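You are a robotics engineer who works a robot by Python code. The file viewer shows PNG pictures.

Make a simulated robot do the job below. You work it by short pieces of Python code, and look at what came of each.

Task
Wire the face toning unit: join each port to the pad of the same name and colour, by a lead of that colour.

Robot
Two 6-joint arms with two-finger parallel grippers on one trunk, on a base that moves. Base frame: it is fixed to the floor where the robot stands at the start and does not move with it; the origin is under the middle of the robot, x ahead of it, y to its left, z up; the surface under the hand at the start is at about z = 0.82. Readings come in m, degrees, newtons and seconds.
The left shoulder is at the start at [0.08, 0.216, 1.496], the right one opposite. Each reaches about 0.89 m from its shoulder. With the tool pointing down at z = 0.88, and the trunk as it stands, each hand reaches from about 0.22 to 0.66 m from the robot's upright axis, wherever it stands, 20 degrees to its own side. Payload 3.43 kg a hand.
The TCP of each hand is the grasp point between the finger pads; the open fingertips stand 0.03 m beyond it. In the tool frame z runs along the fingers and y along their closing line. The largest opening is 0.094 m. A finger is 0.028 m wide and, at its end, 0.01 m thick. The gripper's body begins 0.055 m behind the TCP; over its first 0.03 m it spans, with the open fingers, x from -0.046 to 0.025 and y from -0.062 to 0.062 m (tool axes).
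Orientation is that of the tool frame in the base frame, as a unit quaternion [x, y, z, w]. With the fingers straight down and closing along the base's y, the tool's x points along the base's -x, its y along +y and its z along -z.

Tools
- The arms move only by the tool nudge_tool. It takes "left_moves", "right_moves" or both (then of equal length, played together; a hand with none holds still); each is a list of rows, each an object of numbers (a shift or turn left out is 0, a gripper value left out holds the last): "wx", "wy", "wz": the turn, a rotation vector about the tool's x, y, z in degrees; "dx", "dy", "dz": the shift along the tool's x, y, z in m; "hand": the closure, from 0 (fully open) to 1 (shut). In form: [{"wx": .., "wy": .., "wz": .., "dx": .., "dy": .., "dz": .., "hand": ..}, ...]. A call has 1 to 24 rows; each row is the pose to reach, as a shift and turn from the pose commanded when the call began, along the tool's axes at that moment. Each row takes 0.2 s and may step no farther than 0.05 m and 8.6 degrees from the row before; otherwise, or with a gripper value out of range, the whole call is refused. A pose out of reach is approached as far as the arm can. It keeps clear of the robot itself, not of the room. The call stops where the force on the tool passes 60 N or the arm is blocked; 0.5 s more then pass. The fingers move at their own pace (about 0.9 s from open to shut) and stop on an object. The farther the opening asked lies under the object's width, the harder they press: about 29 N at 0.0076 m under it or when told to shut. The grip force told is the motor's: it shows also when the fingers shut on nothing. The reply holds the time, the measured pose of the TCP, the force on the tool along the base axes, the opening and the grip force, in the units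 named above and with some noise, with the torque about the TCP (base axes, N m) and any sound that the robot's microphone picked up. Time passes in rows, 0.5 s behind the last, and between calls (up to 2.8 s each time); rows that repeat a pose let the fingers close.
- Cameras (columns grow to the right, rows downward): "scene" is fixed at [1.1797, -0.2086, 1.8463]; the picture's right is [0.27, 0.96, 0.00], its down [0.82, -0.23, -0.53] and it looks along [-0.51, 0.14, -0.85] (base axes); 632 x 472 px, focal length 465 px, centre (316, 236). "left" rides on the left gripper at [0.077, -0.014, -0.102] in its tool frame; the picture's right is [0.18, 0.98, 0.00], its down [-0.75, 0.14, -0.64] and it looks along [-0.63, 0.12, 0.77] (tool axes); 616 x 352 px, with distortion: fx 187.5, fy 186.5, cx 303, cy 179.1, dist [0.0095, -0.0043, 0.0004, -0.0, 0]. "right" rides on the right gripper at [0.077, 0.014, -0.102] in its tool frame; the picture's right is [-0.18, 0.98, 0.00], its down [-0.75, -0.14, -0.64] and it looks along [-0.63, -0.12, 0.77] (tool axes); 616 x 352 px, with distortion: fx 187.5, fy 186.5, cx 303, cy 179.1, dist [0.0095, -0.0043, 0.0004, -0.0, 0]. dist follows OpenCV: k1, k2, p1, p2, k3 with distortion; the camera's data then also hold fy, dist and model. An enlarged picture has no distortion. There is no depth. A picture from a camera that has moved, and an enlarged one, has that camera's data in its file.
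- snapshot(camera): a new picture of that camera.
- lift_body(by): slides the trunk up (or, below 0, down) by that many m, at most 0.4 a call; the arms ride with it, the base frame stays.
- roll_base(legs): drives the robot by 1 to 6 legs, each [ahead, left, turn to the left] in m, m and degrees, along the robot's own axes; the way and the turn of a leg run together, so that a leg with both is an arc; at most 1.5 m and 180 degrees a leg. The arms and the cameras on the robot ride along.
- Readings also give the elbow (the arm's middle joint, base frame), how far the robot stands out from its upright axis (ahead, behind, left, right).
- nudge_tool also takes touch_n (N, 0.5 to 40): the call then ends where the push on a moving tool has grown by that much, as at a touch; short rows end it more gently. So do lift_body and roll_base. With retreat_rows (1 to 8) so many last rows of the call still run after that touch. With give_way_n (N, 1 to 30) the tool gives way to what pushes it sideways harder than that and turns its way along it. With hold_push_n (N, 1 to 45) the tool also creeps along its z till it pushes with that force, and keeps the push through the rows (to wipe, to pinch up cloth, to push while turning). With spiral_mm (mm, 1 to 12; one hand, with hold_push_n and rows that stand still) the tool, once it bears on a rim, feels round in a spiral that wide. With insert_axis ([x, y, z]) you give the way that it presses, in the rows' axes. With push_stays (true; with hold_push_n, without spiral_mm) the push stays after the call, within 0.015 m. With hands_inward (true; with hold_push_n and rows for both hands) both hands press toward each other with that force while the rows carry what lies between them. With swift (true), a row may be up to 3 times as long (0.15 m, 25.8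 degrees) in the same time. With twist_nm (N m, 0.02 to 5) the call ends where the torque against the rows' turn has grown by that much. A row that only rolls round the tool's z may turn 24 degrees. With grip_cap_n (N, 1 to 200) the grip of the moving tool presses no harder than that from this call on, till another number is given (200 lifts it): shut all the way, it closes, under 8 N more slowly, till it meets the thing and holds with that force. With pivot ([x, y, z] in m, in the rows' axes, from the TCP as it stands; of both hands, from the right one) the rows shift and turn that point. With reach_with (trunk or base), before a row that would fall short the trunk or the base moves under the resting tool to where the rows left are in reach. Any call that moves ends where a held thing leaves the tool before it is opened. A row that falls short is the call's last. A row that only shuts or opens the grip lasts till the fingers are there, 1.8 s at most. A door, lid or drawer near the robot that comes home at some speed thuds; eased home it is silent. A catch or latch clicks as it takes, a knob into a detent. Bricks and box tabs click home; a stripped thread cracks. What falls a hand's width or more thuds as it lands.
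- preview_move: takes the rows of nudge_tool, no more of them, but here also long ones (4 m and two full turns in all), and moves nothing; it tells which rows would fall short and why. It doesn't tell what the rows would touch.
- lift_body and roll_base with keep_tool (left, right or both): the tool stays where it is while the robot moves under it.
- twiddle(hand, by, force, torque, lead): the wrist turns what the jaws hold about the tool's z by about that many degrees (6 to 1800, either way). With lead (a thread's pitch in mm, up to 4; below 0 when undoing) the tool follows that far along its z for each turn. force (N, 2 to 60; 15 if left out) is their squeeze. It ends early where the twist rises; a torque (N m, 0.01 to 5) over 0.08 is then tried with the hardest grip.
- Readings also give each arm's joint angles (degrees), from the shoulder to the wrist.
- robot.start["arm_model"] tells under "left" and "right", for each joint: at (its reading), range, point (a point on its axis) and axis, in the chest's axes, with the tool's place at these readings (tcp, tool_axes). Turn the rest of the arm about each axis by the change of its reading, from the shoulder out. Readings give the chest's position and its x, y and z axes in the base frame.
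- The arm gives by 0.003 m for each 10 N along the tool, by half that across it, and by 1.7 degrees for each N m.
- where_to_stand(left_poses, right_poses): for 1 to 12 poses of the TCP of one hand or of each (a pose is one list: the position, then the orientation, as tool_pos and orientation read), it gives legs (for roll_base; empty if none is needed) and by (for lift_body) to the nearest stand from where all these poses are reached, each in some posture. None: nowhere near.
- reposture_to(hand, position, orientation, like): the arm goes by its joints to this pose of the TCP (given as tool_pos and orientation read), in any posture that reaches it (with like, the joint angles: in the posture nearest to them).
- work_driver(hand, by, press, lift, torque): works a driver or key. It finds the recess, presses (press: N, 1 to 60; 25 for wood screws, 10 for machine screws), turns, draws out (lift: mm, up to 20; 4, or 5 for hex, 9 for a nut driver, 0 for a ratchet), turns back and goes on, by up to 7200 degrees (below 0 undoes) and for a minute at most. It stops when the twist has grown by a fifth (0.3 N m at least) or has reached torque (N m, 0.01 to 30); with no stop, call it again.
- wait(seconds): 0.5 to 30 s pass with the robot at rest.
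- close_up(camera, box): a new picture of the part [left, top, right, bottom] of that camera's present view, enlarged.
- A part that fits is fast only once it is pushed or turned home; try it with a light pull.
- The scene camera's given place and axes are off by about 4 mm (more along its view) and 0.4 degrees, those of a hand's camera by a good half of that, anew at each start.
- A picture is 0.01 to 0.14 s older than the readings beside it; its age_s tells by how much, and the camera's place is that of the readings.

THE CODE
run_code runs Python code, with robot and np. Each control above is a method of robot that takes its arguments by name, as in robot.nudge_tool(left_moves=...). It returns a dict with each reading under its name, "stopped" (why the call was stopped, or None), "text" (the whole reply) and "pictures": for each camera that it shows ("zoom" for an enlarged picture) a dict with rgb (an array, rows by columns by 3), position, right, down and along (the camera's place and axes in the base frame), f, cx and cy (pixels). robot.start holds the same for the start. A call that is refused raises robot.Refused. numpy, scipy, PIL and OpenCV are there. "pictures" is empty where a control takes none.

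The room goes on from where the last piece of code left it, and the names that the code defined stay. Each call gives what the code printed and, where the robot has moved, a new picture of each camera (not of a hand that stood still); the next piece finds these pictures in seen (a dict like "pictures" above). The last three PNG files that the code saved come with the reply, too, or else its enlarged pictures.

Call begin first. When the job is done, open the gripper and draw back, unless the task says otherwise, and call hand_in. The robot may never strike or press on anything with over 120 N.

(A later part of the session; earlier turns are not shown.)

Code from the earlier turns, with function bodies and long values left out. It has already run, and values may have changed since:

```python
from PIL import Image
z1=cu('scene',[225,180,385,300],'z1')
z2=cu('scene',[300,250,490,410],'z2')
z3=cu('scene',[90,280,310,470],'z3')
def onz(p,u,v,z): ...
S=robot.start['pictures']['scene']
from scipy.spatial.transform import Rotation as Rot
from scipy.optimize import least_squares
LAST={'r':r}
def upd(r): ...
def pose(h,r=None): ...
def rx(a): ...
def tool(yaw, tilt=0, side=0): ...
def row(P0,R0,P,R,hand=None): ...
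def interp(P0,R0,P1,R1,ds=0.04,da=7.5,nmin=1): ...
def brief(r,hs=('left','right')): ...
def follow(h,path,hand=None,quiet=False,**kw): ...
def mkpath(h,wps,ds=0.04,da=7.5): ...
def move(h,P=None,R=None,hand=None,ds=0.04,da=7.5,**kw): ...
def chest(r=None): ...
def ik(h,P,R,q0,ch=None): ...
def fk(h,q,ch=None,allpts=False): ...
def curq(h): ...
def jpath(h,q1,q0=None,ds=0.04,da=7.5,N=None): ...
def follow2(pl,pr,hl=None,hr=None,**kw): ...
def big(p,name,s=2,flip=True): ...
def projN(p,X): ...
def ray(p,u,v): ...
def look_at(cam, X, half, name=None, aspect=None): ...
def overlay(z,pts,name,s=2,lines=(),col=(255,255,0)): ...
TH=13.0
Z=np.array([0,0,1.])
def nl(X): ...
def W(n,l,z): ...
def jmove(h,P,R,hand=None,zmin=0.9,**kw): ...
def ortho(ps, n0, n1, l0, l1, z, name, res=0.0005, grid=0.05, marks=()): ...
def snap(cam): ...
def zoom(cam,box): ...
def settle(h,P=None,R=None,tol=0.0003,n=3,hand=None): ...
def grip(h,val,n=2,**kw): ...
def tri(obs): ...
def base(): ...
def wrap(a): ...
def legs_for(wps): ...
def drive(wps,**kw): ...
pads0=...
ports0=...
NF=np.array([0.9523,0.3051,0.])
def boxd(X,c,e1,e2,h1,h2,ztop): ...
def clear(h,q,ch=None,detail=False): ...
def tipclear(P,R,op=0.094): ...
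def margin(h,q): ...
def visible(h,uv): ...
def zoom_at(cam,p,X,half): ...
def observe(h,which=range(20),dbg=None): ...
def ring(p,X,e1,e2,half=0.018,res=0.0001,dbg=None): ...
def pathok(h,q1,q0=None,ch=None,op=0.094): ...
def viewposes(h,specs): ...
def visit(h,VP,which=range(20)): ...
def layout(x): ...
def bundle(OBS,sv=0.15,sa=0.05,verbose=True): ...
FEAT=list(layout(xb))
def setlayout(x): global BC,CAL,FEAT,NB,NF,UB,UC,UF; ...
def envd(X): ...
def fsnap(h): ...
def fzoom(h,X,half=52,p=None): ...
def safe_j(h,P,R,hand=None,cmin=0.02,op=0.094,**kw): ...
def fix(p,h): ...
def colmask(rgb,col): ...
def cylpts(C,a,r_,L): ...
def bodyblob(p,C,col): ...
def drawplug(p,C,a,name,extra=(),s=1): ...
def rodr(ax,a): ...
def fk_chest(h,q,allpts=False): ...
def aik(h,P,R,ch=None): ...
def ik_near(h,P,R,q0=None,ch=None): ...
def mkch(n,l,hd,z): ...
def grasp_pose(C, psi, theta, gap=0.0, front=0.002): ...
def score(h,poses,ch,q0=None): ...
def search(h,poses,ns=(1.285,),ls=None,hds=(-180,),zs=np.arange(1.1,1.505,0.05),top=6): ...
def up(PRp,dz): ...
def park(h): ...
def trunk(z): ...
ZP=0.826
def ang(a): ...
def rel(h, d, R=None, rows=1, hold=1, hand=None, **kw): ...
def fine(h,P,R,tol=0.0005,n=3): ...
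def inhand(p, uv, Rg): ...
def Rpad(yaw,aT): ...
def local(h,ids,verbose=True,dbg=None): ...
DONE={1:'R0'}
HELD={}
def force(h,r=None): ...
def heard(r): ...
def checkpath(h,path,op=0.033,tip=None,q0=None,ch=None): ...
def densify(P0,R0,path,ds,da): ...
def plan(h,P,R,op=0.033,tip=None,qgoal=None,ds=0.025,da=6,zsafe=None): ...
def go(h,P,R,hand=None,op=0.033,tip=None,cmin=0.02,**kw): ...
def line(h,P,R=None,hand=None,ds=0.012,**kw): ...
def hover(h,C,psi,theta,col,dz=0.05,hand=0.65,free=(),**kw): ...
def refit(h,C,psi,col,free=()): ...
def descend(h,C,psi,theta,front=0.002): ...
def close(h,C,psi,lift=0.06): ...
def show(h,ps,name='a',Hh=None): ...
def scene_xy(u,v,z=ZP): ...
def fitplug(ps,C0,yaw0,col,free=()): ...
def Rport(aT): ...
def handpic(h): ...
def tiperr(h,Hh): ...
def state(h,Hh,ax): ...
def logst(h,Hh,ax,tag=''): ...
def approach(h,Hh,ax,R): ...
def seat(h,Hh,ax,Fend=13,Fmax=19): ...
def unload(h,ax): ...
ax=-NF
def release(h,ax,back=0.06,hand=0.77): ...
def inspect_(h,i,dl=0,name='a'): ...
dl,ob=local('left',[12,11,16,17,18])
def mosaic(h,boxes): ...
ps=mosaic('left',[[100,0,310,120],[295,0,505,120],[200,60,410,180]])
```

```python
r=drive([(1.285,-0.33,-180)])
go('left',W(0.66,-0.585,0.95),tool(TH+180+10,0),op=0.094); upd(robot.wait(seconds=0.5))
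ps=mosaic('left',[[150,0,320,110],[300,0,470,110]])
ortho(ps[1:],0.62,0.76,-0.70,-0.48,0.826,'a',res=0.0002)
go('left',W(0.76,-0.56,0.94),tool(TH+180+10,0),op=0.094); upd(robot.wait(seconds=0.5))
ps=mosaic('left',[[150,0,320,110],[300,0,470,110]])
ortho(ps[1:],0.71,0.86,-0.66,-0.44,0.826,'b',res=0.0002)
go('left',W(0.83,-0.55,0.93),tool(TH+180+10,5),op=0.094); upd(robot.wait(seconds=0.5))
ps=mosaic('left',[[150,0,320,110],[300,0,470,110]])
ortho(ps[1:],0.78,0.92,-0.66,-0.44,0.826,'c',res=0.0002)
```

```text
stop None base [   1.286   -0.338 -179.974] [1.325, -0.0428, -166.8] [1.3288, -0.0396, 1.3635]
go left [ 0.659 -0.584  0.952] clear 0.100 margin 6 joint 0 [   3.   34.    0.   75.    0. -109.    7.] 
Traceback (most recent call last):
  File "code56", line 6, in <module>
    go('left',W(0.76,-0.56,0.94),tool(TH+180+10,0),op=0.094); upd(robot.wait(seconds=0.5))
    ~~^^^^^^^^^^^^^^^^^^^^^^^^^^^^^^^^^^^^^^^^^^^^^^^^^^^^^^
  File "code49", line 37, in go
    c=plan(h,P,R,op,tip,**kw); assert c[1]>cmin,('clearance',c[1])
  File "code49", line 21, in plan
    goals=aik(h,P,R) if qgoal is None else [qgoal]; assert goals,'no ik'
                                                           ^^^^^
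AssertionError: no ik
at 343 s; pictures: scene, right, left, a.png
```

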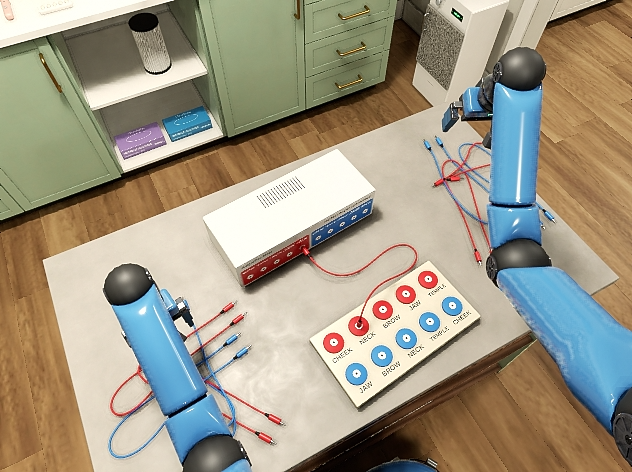

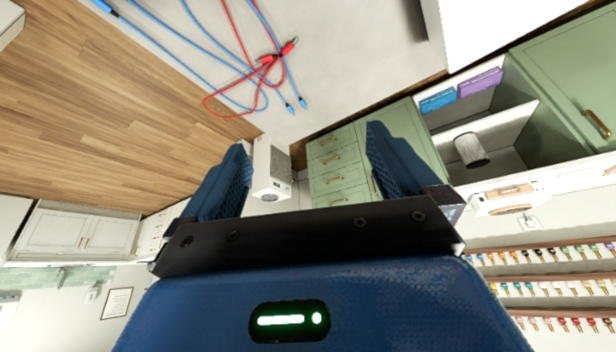

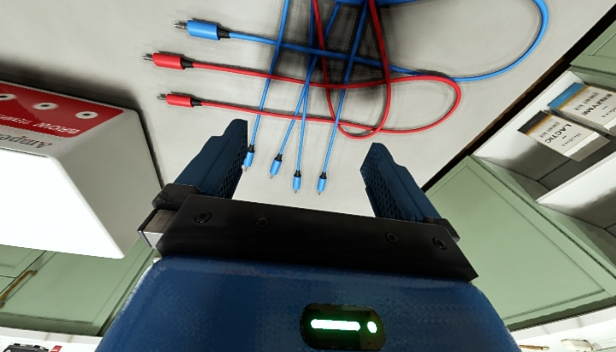

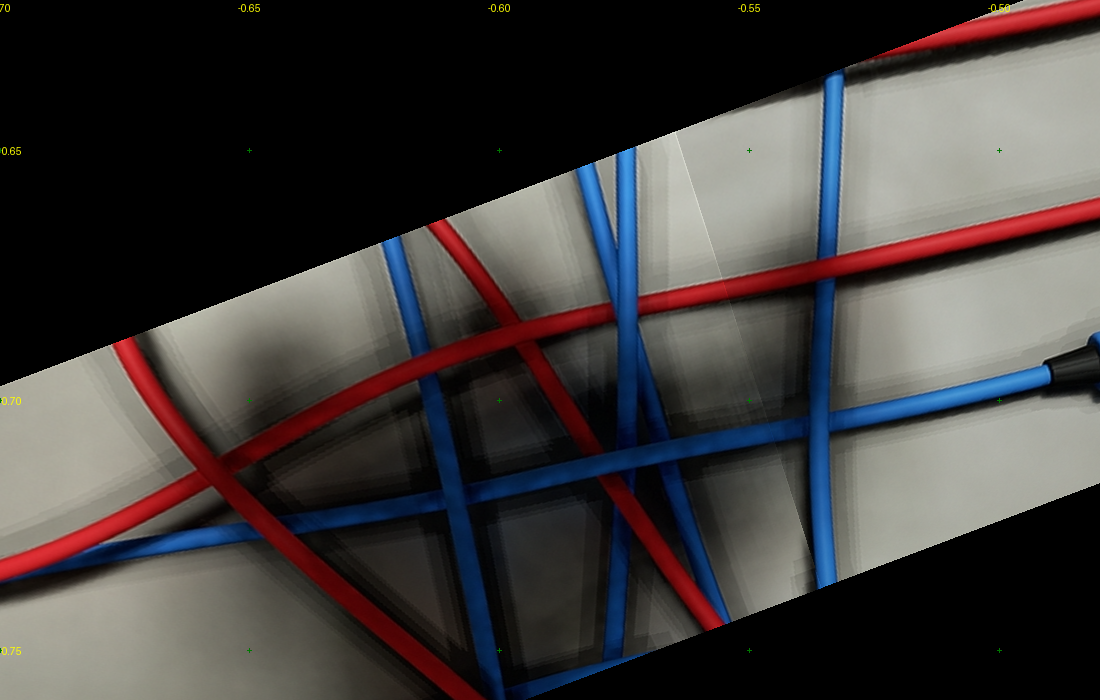

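```python
p=fsnap('left'); z=fzoom('left',W(0.64,-0.59,0.826),75,p)
ortho([p,z],0.60,0.70,-0.70,-0.48,0.826,'a',res=0.0002)
line('left',W(0.70,-0.585,0.95),tool(TH+180+10,10)); trunk(1.44)
go('left',W(0.78,-0.57,0.95),tool(TH+180+5,0),op=0.094); upd(robot.wait(seconds=0.5))
p=fsnap('left'); z=fzoom('left',W(0.755,-0.56,0.826),62,p)
ortho([p,z],0.70,0.81,-0.66,-0.46,0.826,'b',res=0.0002)
go('left',W(0.84,-0.57,0.94),tool(TH+180+5,5),op=0.094); upd(robot.wait(seconds=0.5))
p=fsnap('left'); z=fzoom('left',W(0.83,-0.545,0.826),75,p)
ortho([p,z],0.77,0.90,-0.64,-0.44,0.826,'c',res=0.0002)
```

```text
go left [ 0.781 -0.571  0.951] clear 0.100 margin 7 line 0 [   2.   12.    0.   96.    0. -108.    3.] 
go left [ 0.838 -0.568  0.94 ] clear 0.089 margin 8 line 0 [   2.    0.    0.  109.   -0. -104.    3.]
at 349 s; pictures: scene, right, left, a.png, b.png, c.png
```

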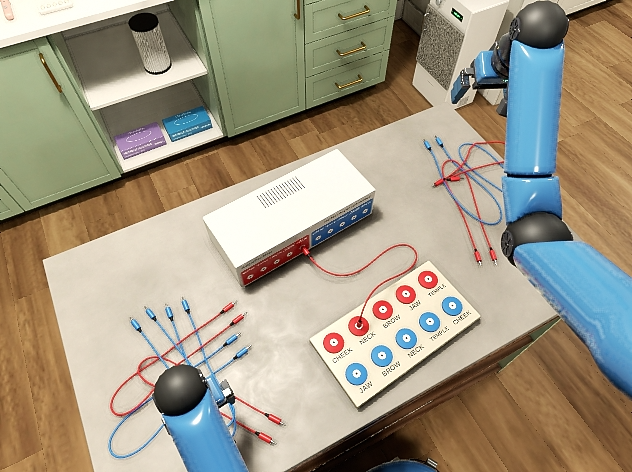

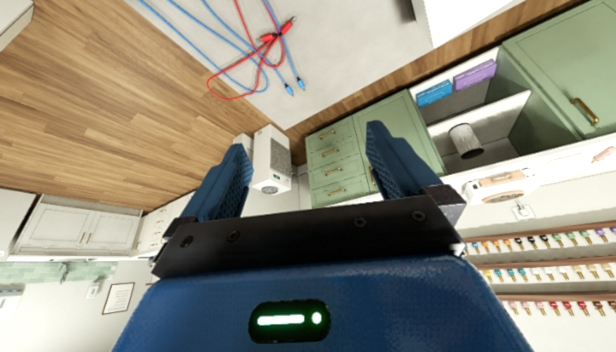

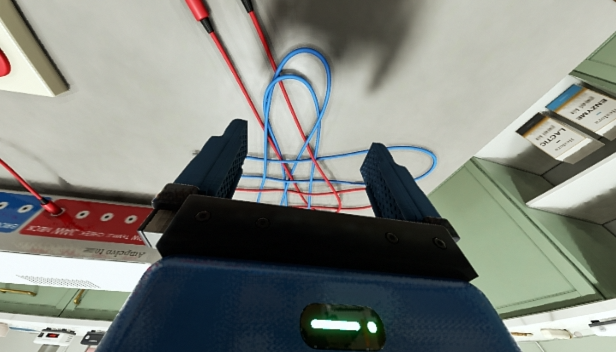

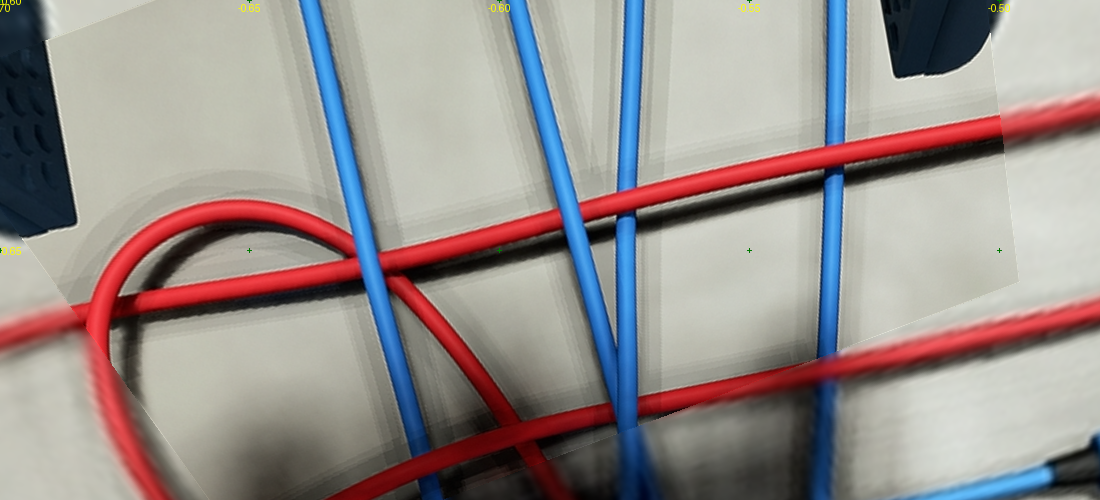

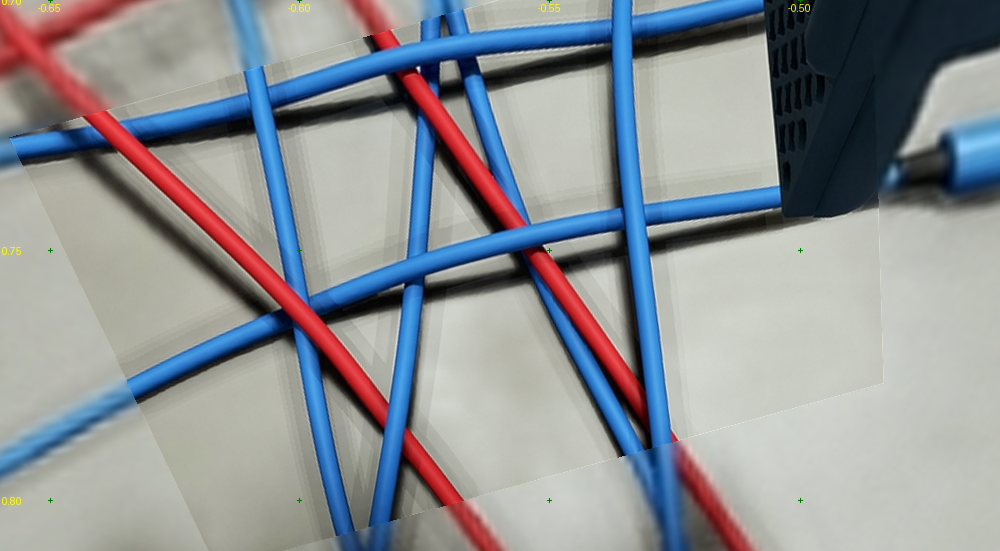

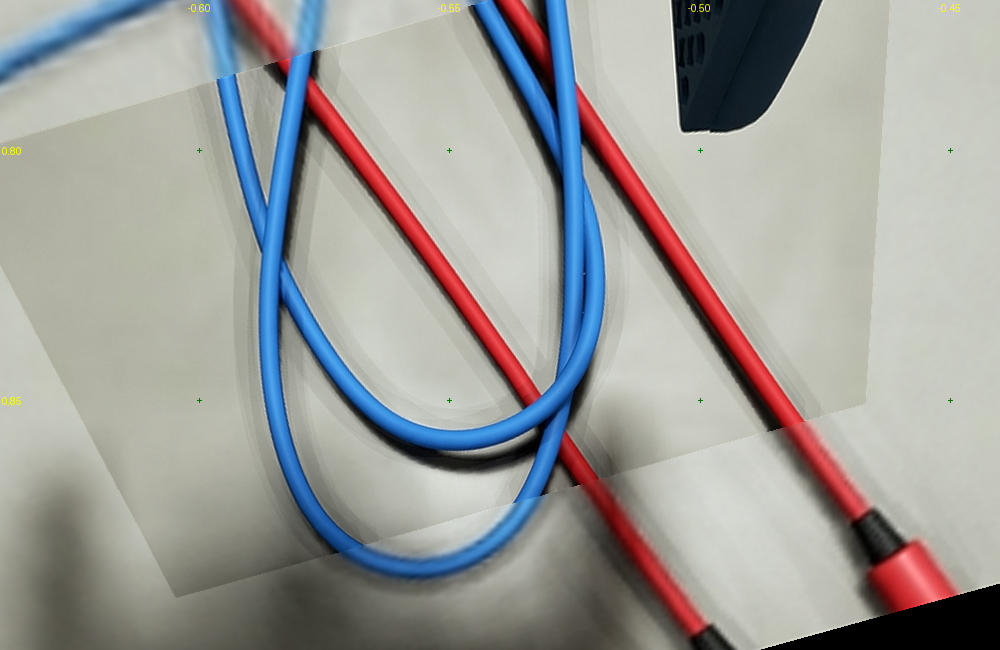

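```python
A=W(0.712,-0.746,0.85); Rg=tool(TH+180+10,0)
search('left',[(A,Rg),(A+Z*0.06,Rg),(A+W(0.06,-0.30,0.04),Rg)],top=3)
trunk(1.38)
go('left',A+Z*0.05,Rg,hand=0.7); upd(robot.wait(seconds=0.5))
p=fsnap('left'); z=fzoom('left',W(0.72,-0.735,0.823),70,p)
ortho([p,z],0.64,0.80,-0.82,-0.64,0.823,'a',res=0.00025,grid=0.02)
```

```text
go left [ 0.712 -0.746  0.902] clear 0.042 margin 5 line 0.03 [  21.   30.    0.   71.   -0. -101.  -12.]
at 354 s; pictures: scene, right, left, a.png
```

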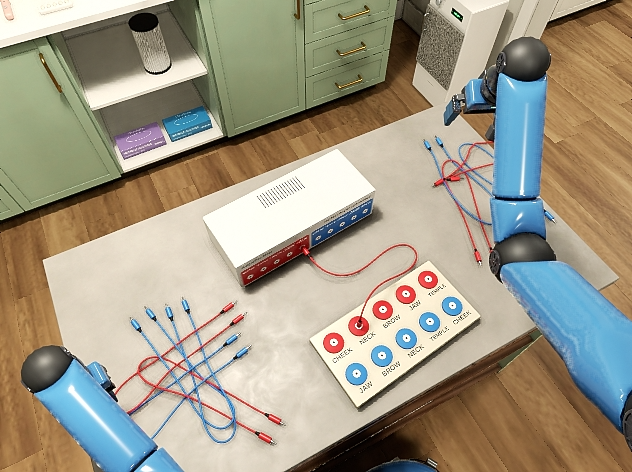

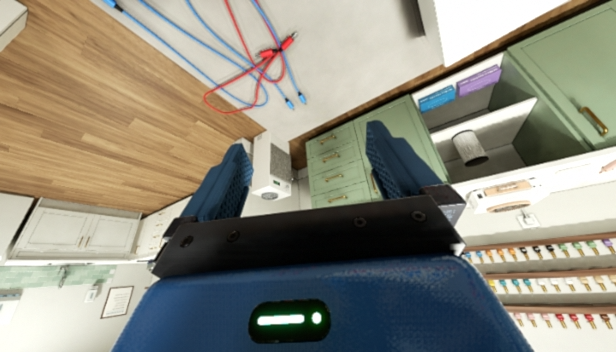

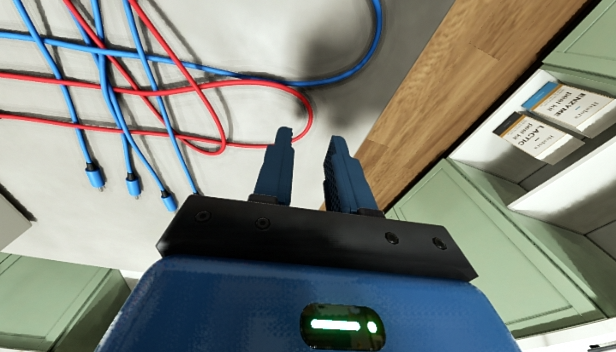

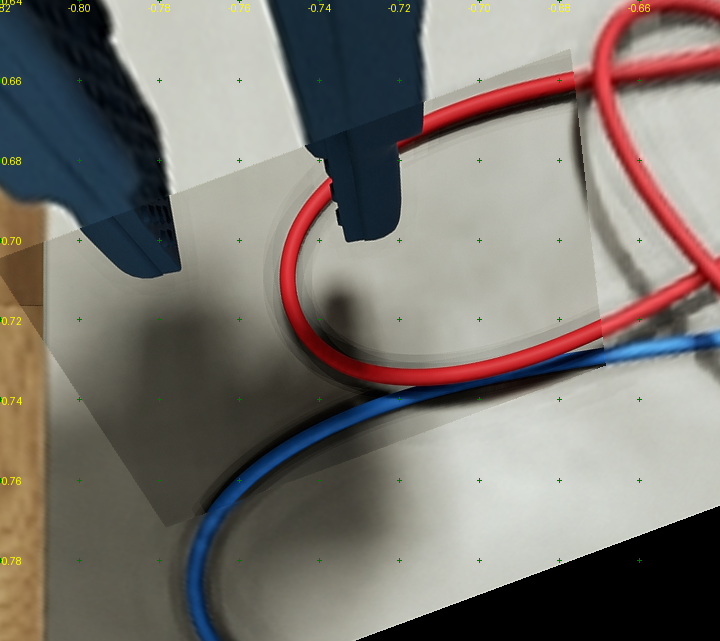

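```python
line('left',pose('left')[0]+Z*0.03)
r=drive([(1.285,-0.56,-180)])
A=W(0.708,-0.746,0.85); Rg=tool(TH+180+5,0)
go('left',A+Z*0.04,Rg,hand=0.72)
def touchdown(h,P,R):
    line(h,P+Z*0.008,R); r=rel(h,[0,0,-0.012],rows=12,hold=0,touch_n=2.5); print('touch',bool(r['stopped']),np.round(nl(pose(h)[0]),4))
touchdown('left',A,Rg)
r=grip('left',0.992,3); brief(r,['left'])
def pull(h,d,step=0.006,**kw):
    d=np.array(d); r=rel(h,d,rows=min(23,int(np.linalg.norm(d)/step)+1),hold=1,touch_n=kw.pop('touch_n',4),**kw); print('pull',np.round(nl(pose(h)[0]),3),force(h),'open %.4f'%r[h+'_opening'],r['stopped'],heard(r)); return r
pull('left',W(0.02,-0.10,0.012))
def pileview(name='a',c=(0.72,-0.62),half=125): return look_at('scene',W(c[0],c[1],0.82),half,name)
pileview()
```

```text
stop None base [   1.287   -0.56  -179.867] [1.3787, -0.2561, -166.8] [1.3794, -0.2558, 1.3808]
go left [ 0.708 -0.744  0.889] clear 0.040 margin 9 line 0 [  -3.   24.    0.   78.   -0. -102.    8.] 
touch True [ 0.7081 -0.7479  0.8495]
t=364.4 stop=None
 left p=[0.8584, -0.5679, 0.8501] F=[-0.59, 0.05, 0.94] M=[0.01, 0.02, 0.02] open=0.0030 grip=29.6 q=[-3.1, 23.5, 0.0, 71.6, 0.0, -94.9, 7.6]
pull [ 0.728 -0.847  0.863] [-0.6  0.3  0. ] open 0.0030 None
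at 369 s; pictures: scene, right, left, a.png
```

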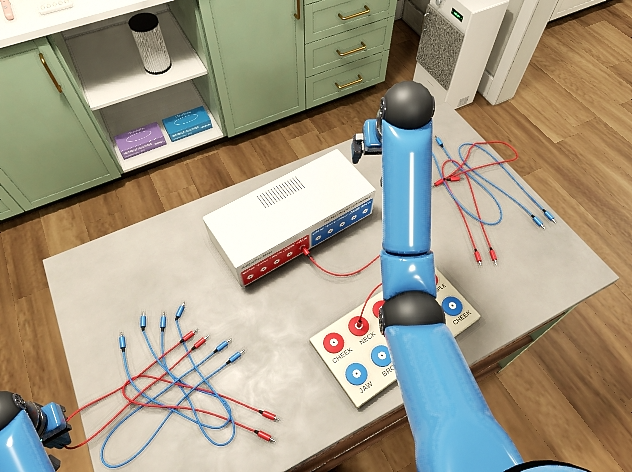

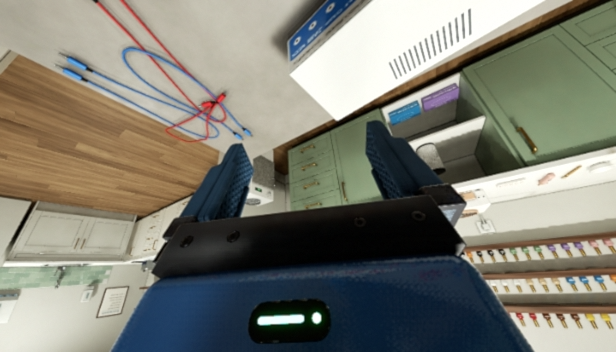

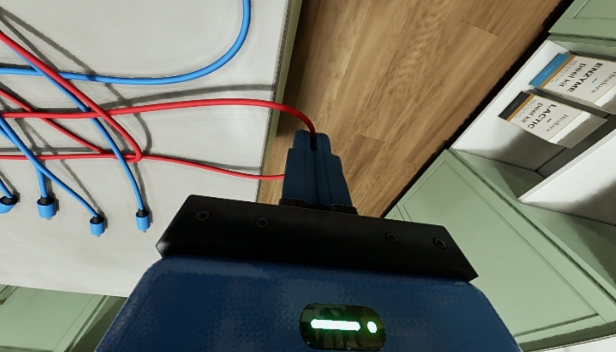

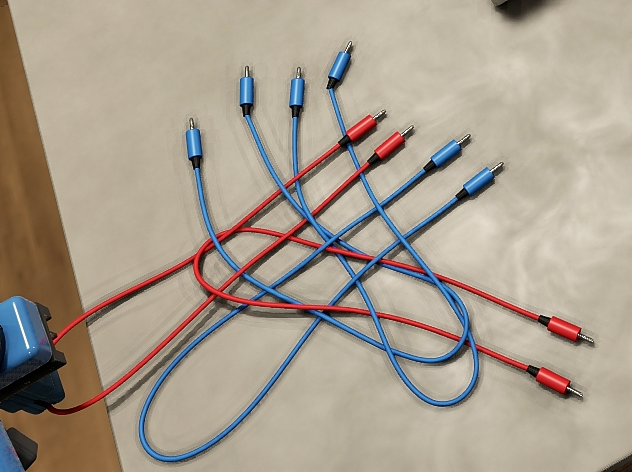

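```python
ob=[]
for i in range(20):
    p=z2 if i<10 else z1; X=pads0[i] if i<10 else ports0[i-10]
    q=[(135,272),(209,222),(280,175),(348,129),(414,85),(202,364),(277,311),(349,260),(419,211),(485,163),(100,381),(153,350),(205,321),(256,292),(305,264),(368,228),(416,201),(462,174),(508,148),(553,122)][i]
    ob.append((p,q,FEAT[i]))
ob+=[(z3,(233,59),W(0.5345,-0.5715,0.826)),(z3,(272,42),W(0.535,-0.5315,0.826)),(z3,(443,163),W(0.7238,-0.4315,0.826))]
def sfix(p,x=None):
    x=SC if x is None else x; q=dict(p); Rm=Rot.from_rotvec(x[3:]).as_matrix(); q['position']=np.array(p['position'])+x[:3]
    for k in ('right','down','along'): q[k]=Rm@np.array(p[k])
    return q
s=least_squares(lambda x:np.r_[np.concatenate([(projN(sfix(p,x),X)-q)/p['f']*1100/0.4 for p,q,X in ob]),x[:3]/0.005,x[3:]/0.007],np.zeros(6),x_scale=1e-3)
SC=s.x; print(SC,np.sqrt(np.mean(s.fun**2)))
S0=S; S=sfix(S0)
def scene_xy(u,v,z=ZP): return onz(S,u,v,z)
def smap(n0,n1,l0,l1,name='a',res=0.0005,z=0.825,grid=0.05,marks=()):
    p=sfix(snap('scene')); ps=[p]
    nn=max(1,int(np.ceil((n1-n0)/0.26))); nl_=max(1,int(np.ceil((l1-l0)/0.30)))
    for a in range(nn):
        for b in range(nl_):
            cs=np.array([projN(p,W(n0+(n1-n0)*(a+i)/nn,l0+(l1-l0)*(b+j)/nl_,z)) for i in (0,1) for j in (0,1)])
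            lo=np.maximum(cs.min(0)-2,0); hi=np.minimum(cs.max(0)+2,[632,472])
            if (hi-lo).min()>10: ps.append(sfix(zoom('scene',[*lo,*hi])))
    ortho(ps,n0,n1,l0,l1,z,name,res=res,grid=grid,marks=marks); return ps
ps=smap(0.52,0.96,-0.84,-0.42)
```

```text
[ 0.0048  0.0048  0.0013 -0.0035  0.0053  0.0103] 1.0375888154349548
at 372 s; pictures: a.png
```

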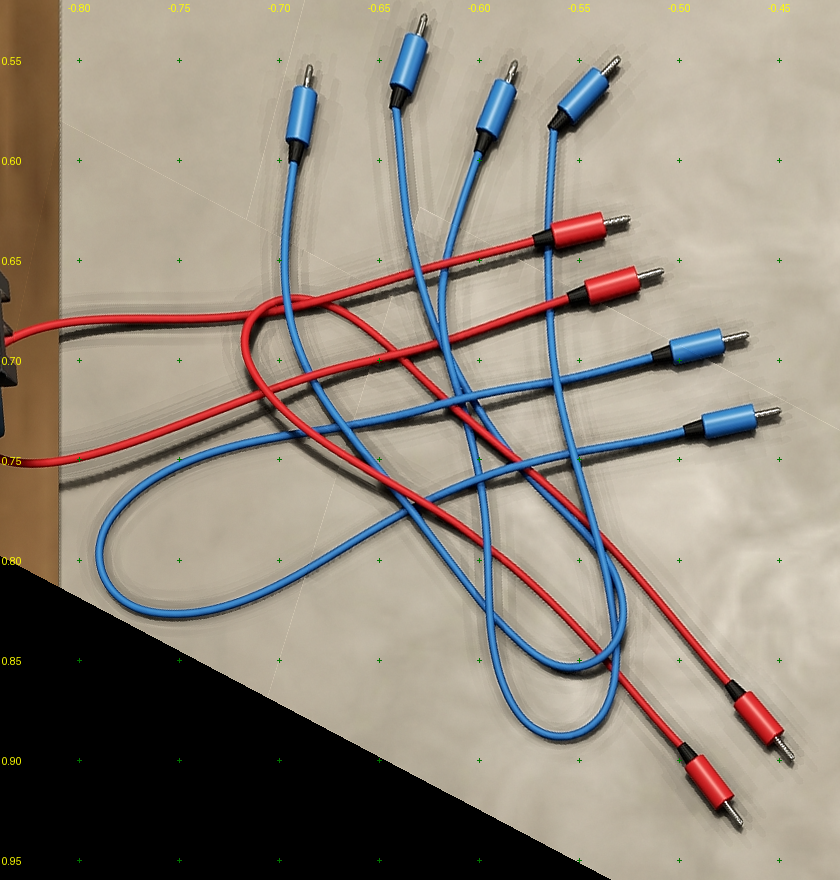

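```python
def pin(h,X1,X2,yaw_hint,F=8,tilt=0):
    X1=W(*X1,0); X2=W(*X2,0); d=X2-X1; op=max(np.linalg.norm(d)-0.010,0.0); yw=ang(d)+90
    if abs(wrap(yw-yaw_hint))>90: yw+=180
    R=tool(yw,tilt); P=(X1+X2)/2+Z*0.82-R[:,2]*0.03
    go(h,P+Z*0.06,R,hand=1-op/0.094,op=op); line(h,P+Z*0.022,R)
    r=rel(h,[0,0,-0.024],rows=16,hold=0,touch_n=3); print('pin height',pose(h)[0][2]-P[2])
    r=upd(robot.nudge_tool(**{h+'_moves':[{}]*6},hold_push_n=F,push_stays=True)); print('pin',pose(h)[0][2]-P[2],force(h),r['stopped'])
pin('right',(0.724,-0.607),(0.773,-0.635),TH+240)
pull('left',W(0.012,-0.10,0.0)); print(force('right'))
pileview()
```

```text
go right [ 0.747 -0.621  0.911] clear 0.060 margin 5 joint 0 [ -31.   31.    0.   70.    0. -101.  -29.] 
pin height 0.009000000000000008
pin 0.007900000000000018 [-0.36  0.95  5.82] None
pull [ 0.741 -0.946  0.861] [-0.5  0.7 -0.1] open 0.0030 None 
[0.8 1.1 8.3]
at 389 s; pictures: scene, right, left, a.png
```

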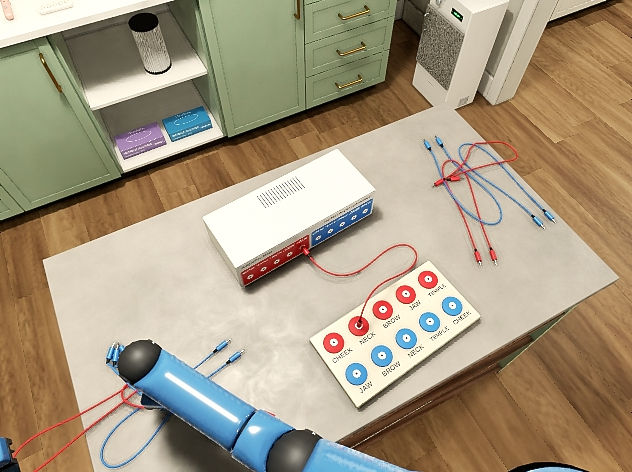

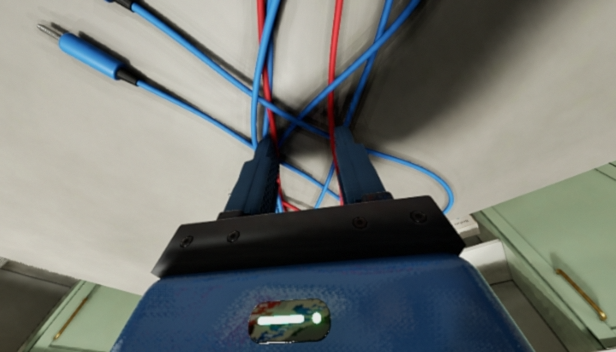

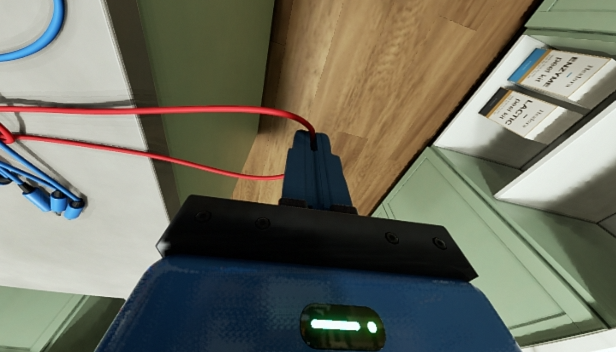

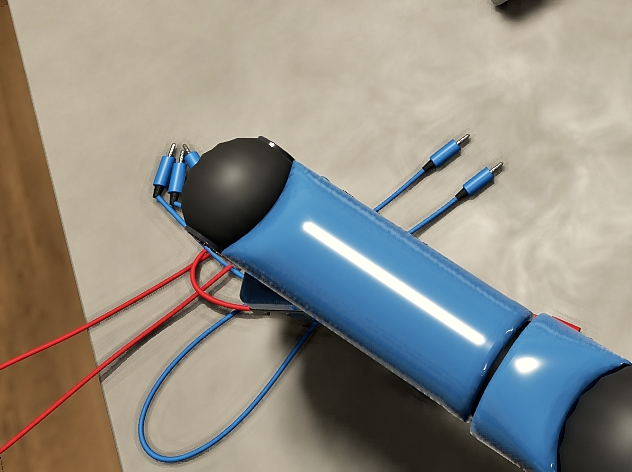

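```python
pull('left',W(0.01,-0.08,0.015)); print(force('right'))
pileview(c=(0.69,-0.72),half=70)
```

```text
pull [ 0.749 -1.02   0.876] [0.2 1.7 0.1] open 0.0030 stopped in row 15 (left hand): the force on the tool changed by as much as was asked; the commanded pose now lies on the row's line, as far along as the tool got 
[0.8 0.6 7.1]
at 394 s; pictures: scene, left, a.png
```

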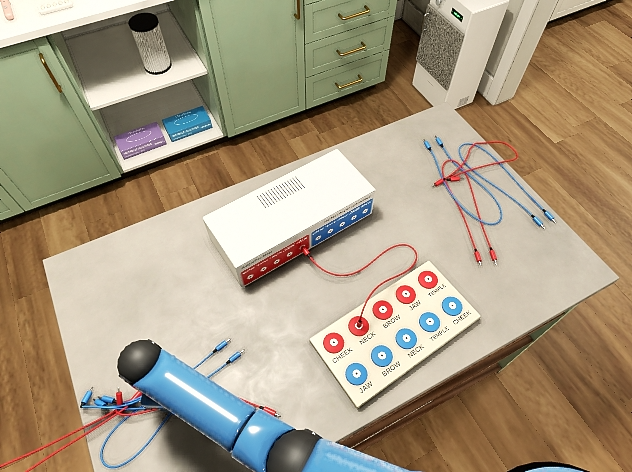

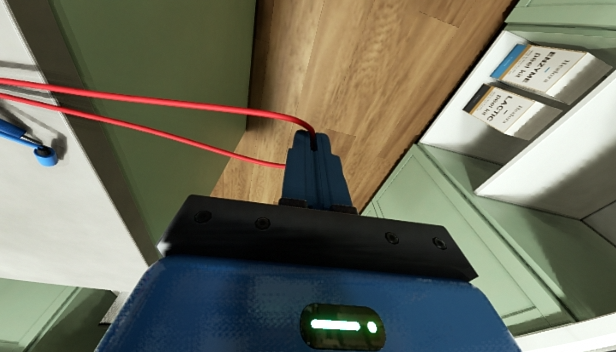

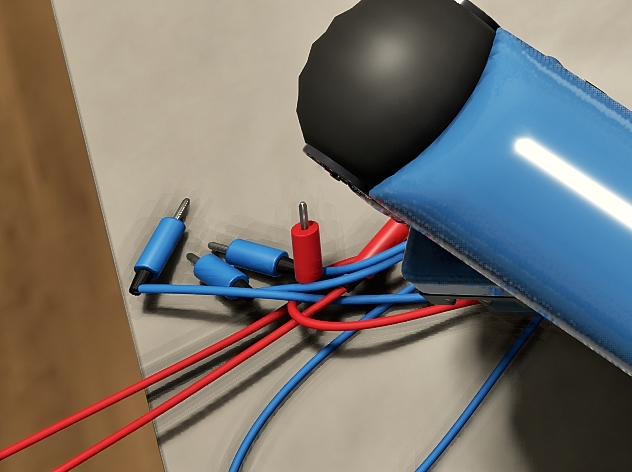

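```python
z=look_at('scene',W(0.68,-0.715,0.83),42); Image.fromarray(z['rgb']).resize((1264,944),Image.LANCZOS).save('a.png')
z=zoom('right',[255,165,358,224]); Image.fromarray(z['rgb']).save('b.png')
```

```text
at 397 s; pictures: a.png, b.png
```

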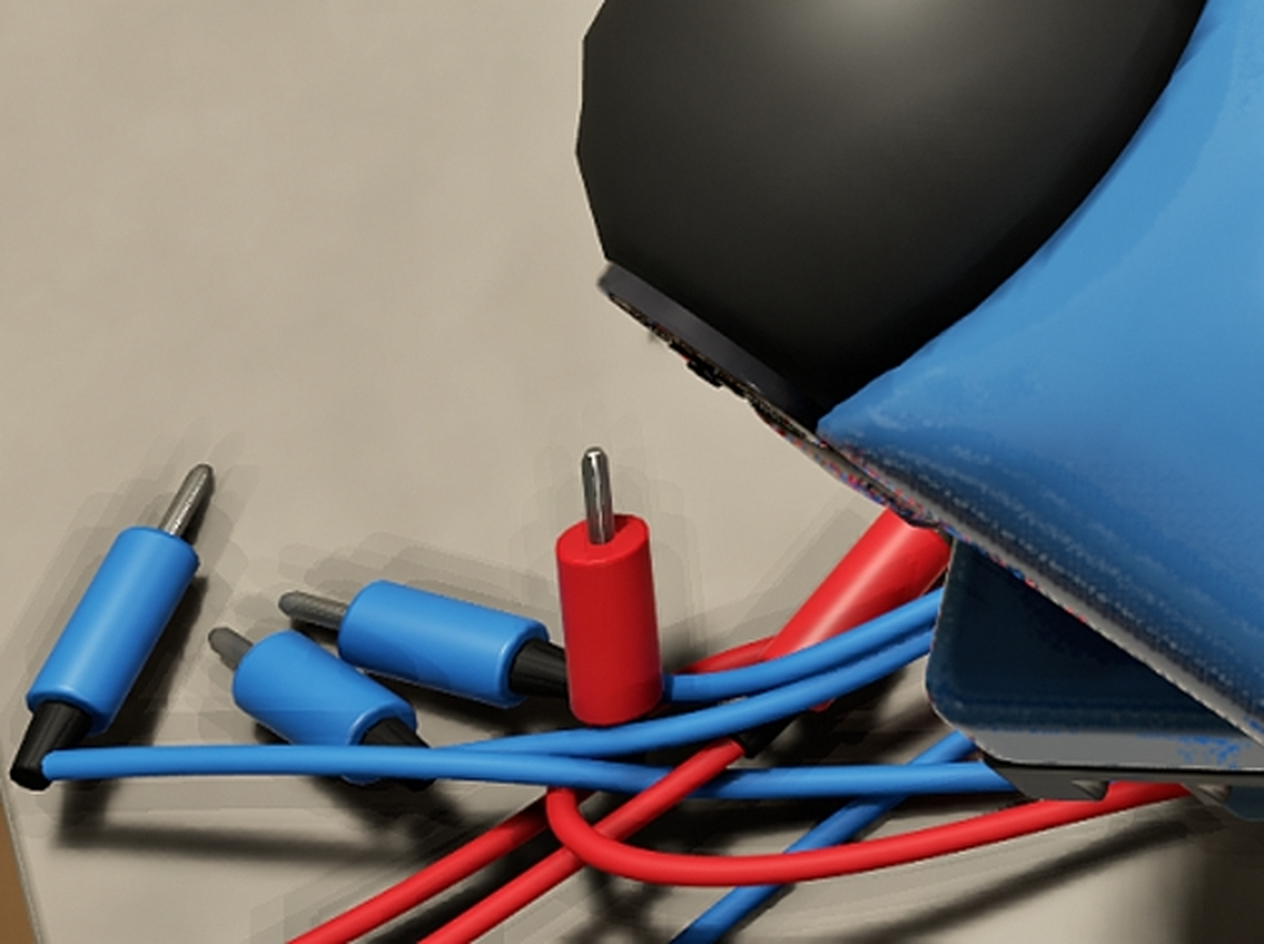

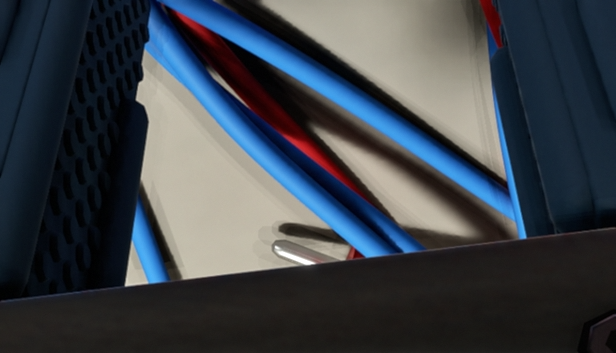

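```python
ims=[]
for k in range(3):
    r=pull('left',W(0.002,-0.012,0.003),step=0.002,touch_n=5); print(force('right'))
    ims.append(look_at('scene',W(0.68,-0.735,0.83),50)['rgb'][60:420,60:540])
    if np.linalg.norm(force('left'))>5: break
Image.fromarray(np.hstack(ims)).save('a.png')
```

```text
pull [ 0.752 -1.027  0.878] [-0.9  2.9  0.5] open 0.0030 stopped in row 8 (left hand): the force on the tool changed by as much as was asked; the commanded pose now lies on the row's line, as far along as the tool got 
[ 0.3 -0.7  8.6]
pull [ 0.754 -1.039  0.882] [-1.1  2.7  0. ] open 0.0030 None 
[1.2 0.  8.8]
pull [ 0.756 -1.052  0.886] [-1.2  2.3 -0.7] open 0.0030 None 
[ 1.5 -0.4  8.6]
at 407 s; pictures: scene, left, a.png
```

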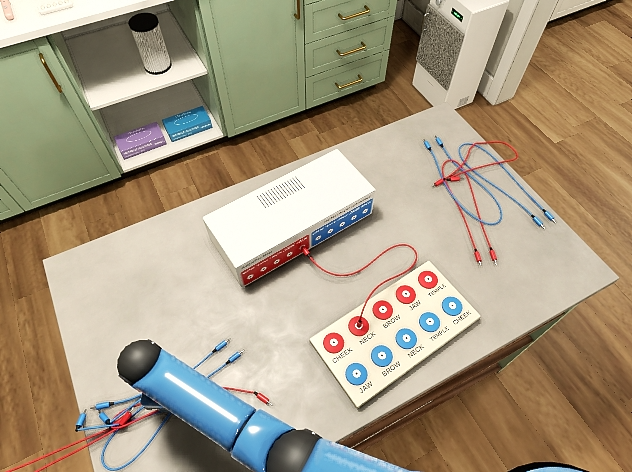

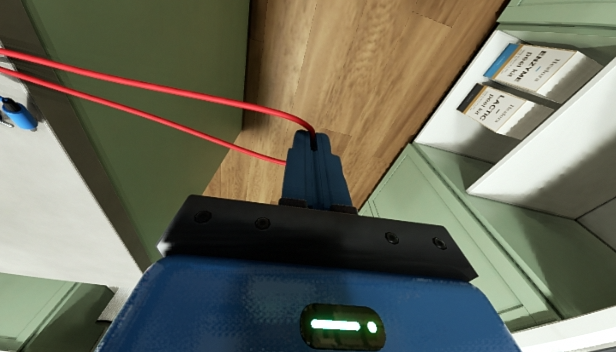

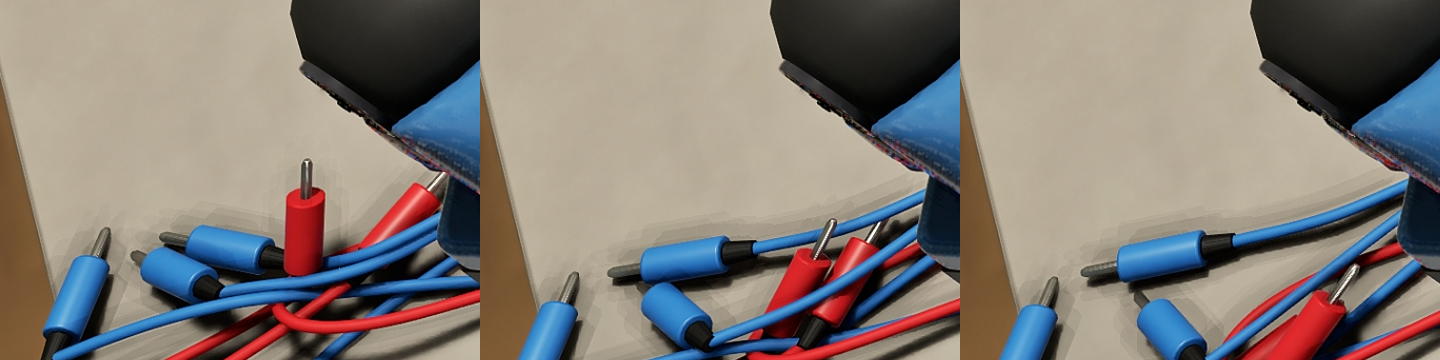

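```python
z=look_at('scene',W(0.71,-0.745,0.83),50); Image.fromarray(z['rgb']).resize((1264,944),Image.LANCZOS).save('a.png')
```

```text
at 407 s; pictures: a.png
```

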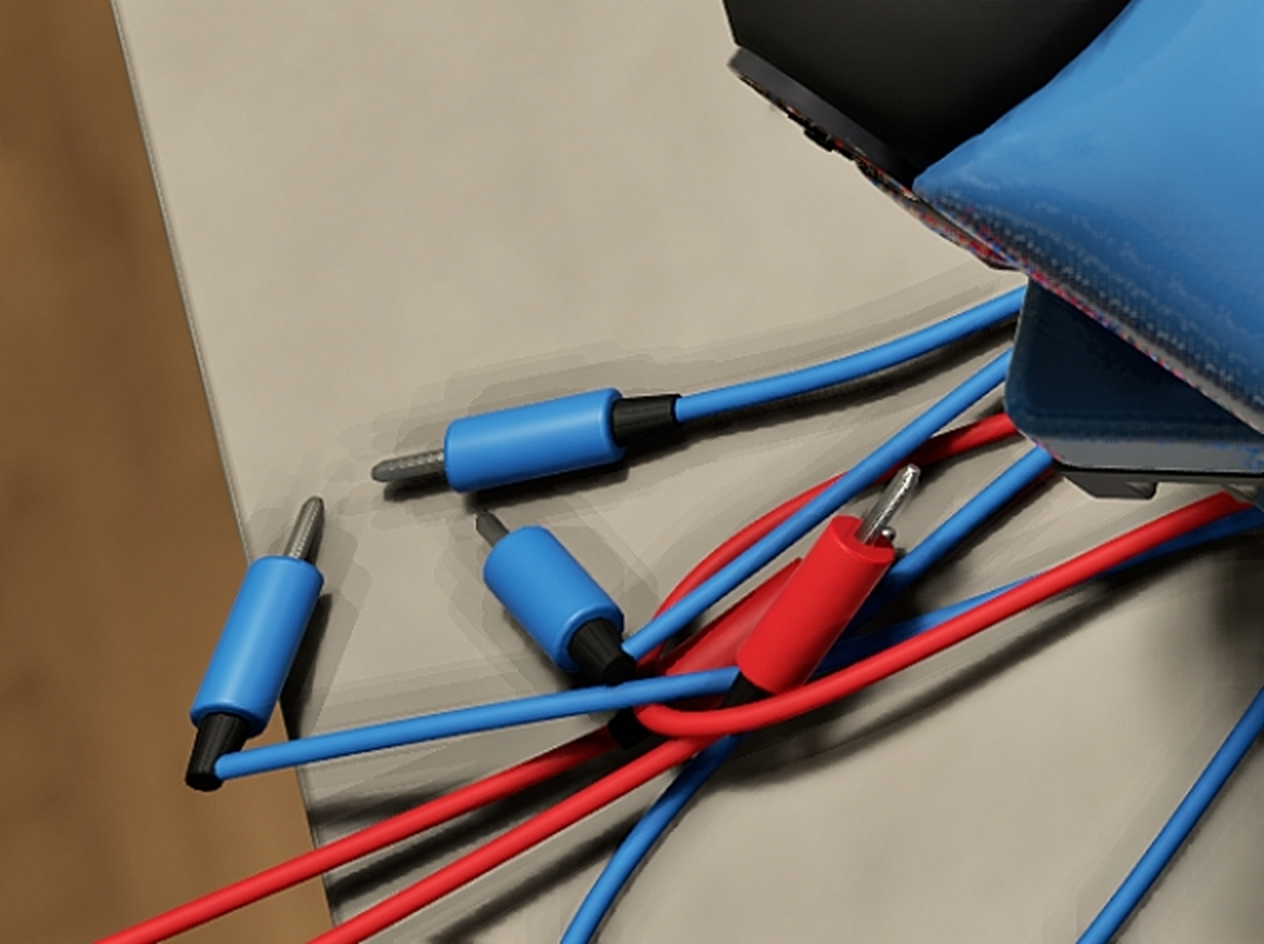

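```python
pull('left',W(0,0.018,-0.04),step=0.004)
r=upd(robot.nudge_tool(right_moves=[{}]*8,hold_push_n=18,push_stays=True)); print(force('right'))
ims=[look_at('scene',W(0.71,-0.745,0.83),50)['rgb'][120:470,60:540]]
for k in range(2):
    r=pull('left',W(0.0,-0.015,0.0),step=0.002,touch_n=5); print(force('right'))
    ims.append(look_at('scene',W(0.71,-0.745,0.83),50)['rgb'][120:470,60:540])
    if np.linalg.norm(force('left'))>5: break
Image.fromarray(np.hstack(ims)).save('a.png')
```

```text
pull [ 0.756 -1.034  0.844] [0.2 0.6 0.1] open 0.0028 None 
[ 1.97  1.97 16.36]
pull [ 0.756 -1.048  0.844] [ 0.1  1.2 -0.1] open 0.0032 None 
[ 3.2  2.8 18.8]
pull [ 0.756 -1.065  0.844] [-0.9 -0.5  0.3] open 0.0032 None 
[ 2.3  2.6 18.2]
at 417 s; pictures: scene, left, a.png
```

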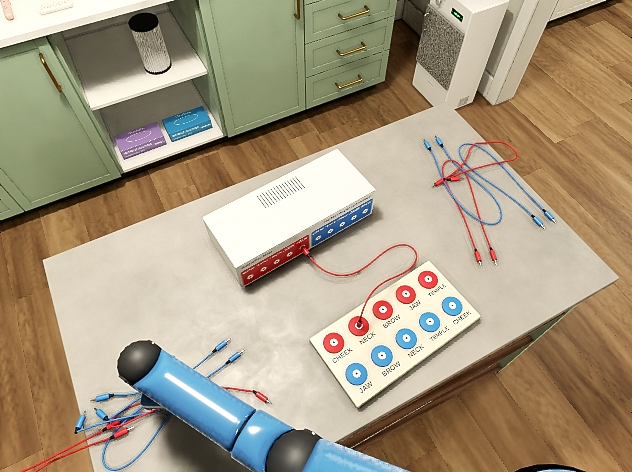

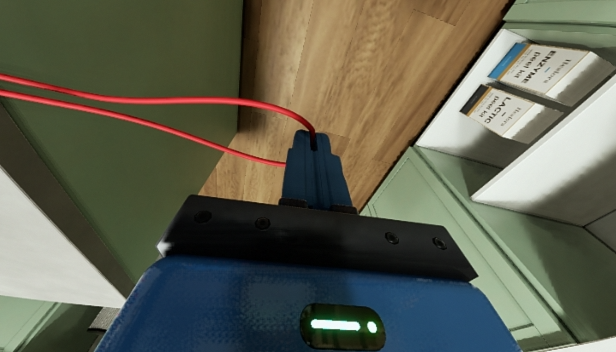

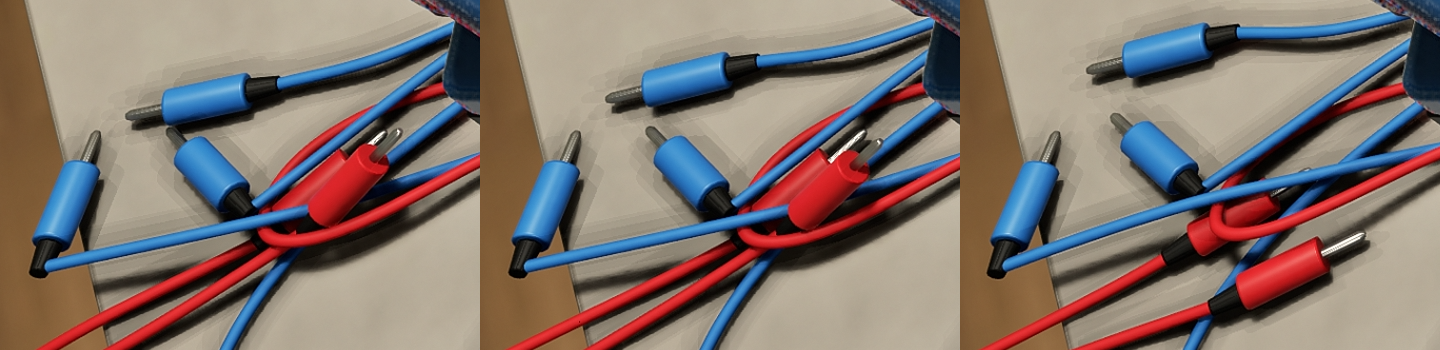

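```python
pull('left',W(0.0,-0.03,0.0),step=0.003,touch_n=5)
a1=look_at('scene',W(0.71,-0.745,0.83),50)['rgb']
line('left',W(0.76,-1.05,1.0),ds=0.02)
Image.fromarray(a1).save('a.png')
r=rel('right',[0,0,0.08],rows=6); print(force('right'))
```

```text
pull [ 0.756 -1.094  0.847] [0.8 0.4 1.2] open 0.0032 None 
Traceback (most recent call last):
  File "code67", line 4, in <module>
    line('left',W(0.76,-1.05,1.0),ds=0.02)
    ~~~~^^^^^^^^^^^^^^^^^^^^^^^^^^^^^^^^^^
  File "code49", line 42, in line
    R=pose(h)[1] if R is None else R; path=mkpath(h,[(P,R)],ds,4); m,q,mg=checkpath(h,path); assert m>-0.5,'no ik on line'
                                                                                                    ^^^^^^
AssertionError: no ik on line
at 423 s; pictures: scene, left, 538_zoom.png
```

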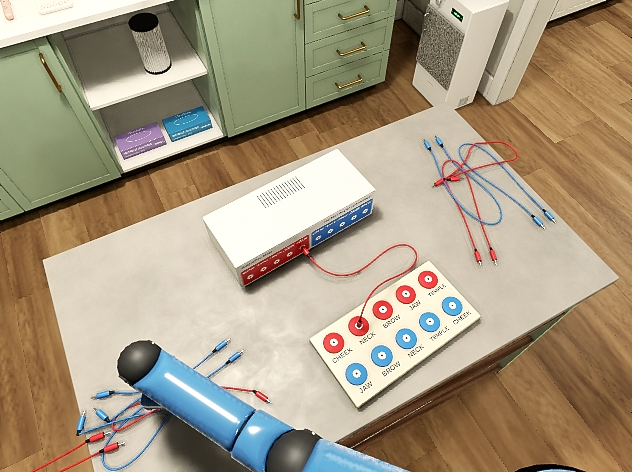

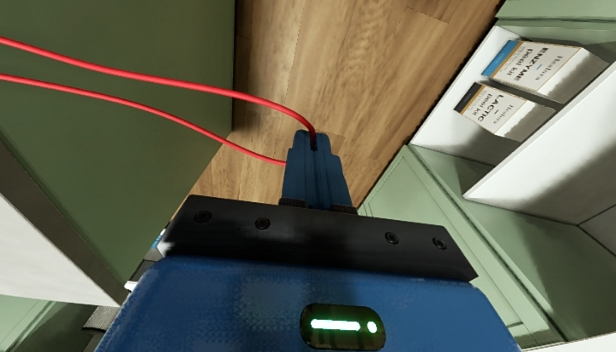

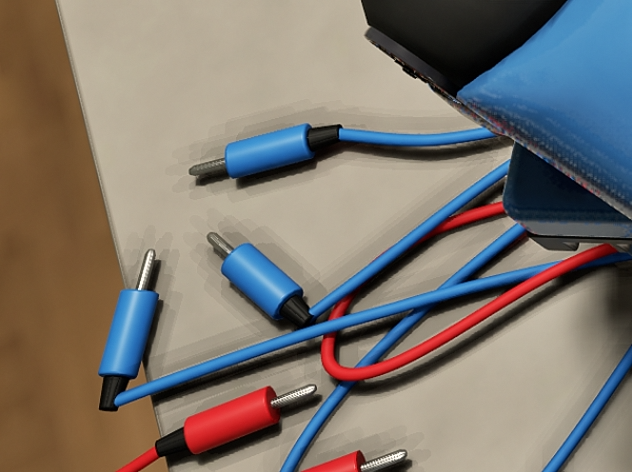

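```python
r=rel('right',[0,0,0.07],rows=5)
def park(h,j1=55):
    q=np.array([j1,35,0,90,0,-110,0.]); P,R=fk(h,q); go(h,P,R,qgoal=q,ds=0.04,da=7.5)
park('right')
upd(robot.lift_body(by=float(1.50-chest()[0][2])))
go('left',W(0.72,-0.90,1.26),tool(TH+180+5,28),op=0.003)
go('left',W(0.64,-0.39,1.26),tool(TH+180-20,28),op=0.003)
print(LAST['r']['left_opening'])
```

```text
go right [0.875 0.128 1.062] clear 0.049 margin 5 joint 0 [  55.   35.    0.   90.    0. -110.   -0.] 
Traceback (most recent call last):
  File "code68", line 7, in <module>
    go('left',W(0.72,-0.90,1.26),tool(TH+180+5,28),op=0.003)
    ~~^^^^^^^^^^^^^^^^^^^^^^^^^^^^^^^^^^^^^^^^^^^^^^^^^^^^^^
  File "code49", line 37, in go
    c=plan(h,P,R,op,tip,**kw); assert c[1]>cmin,('clearance',c[1])
  File "code49", line 21, in plan
    goals=aik(h,P,R) if qgoal is None else [qgoal]; assert goals,'no ik'
                                                           ^^^^^
AssertionError: no ik
at 432 s; pictures: scene, right, left
```

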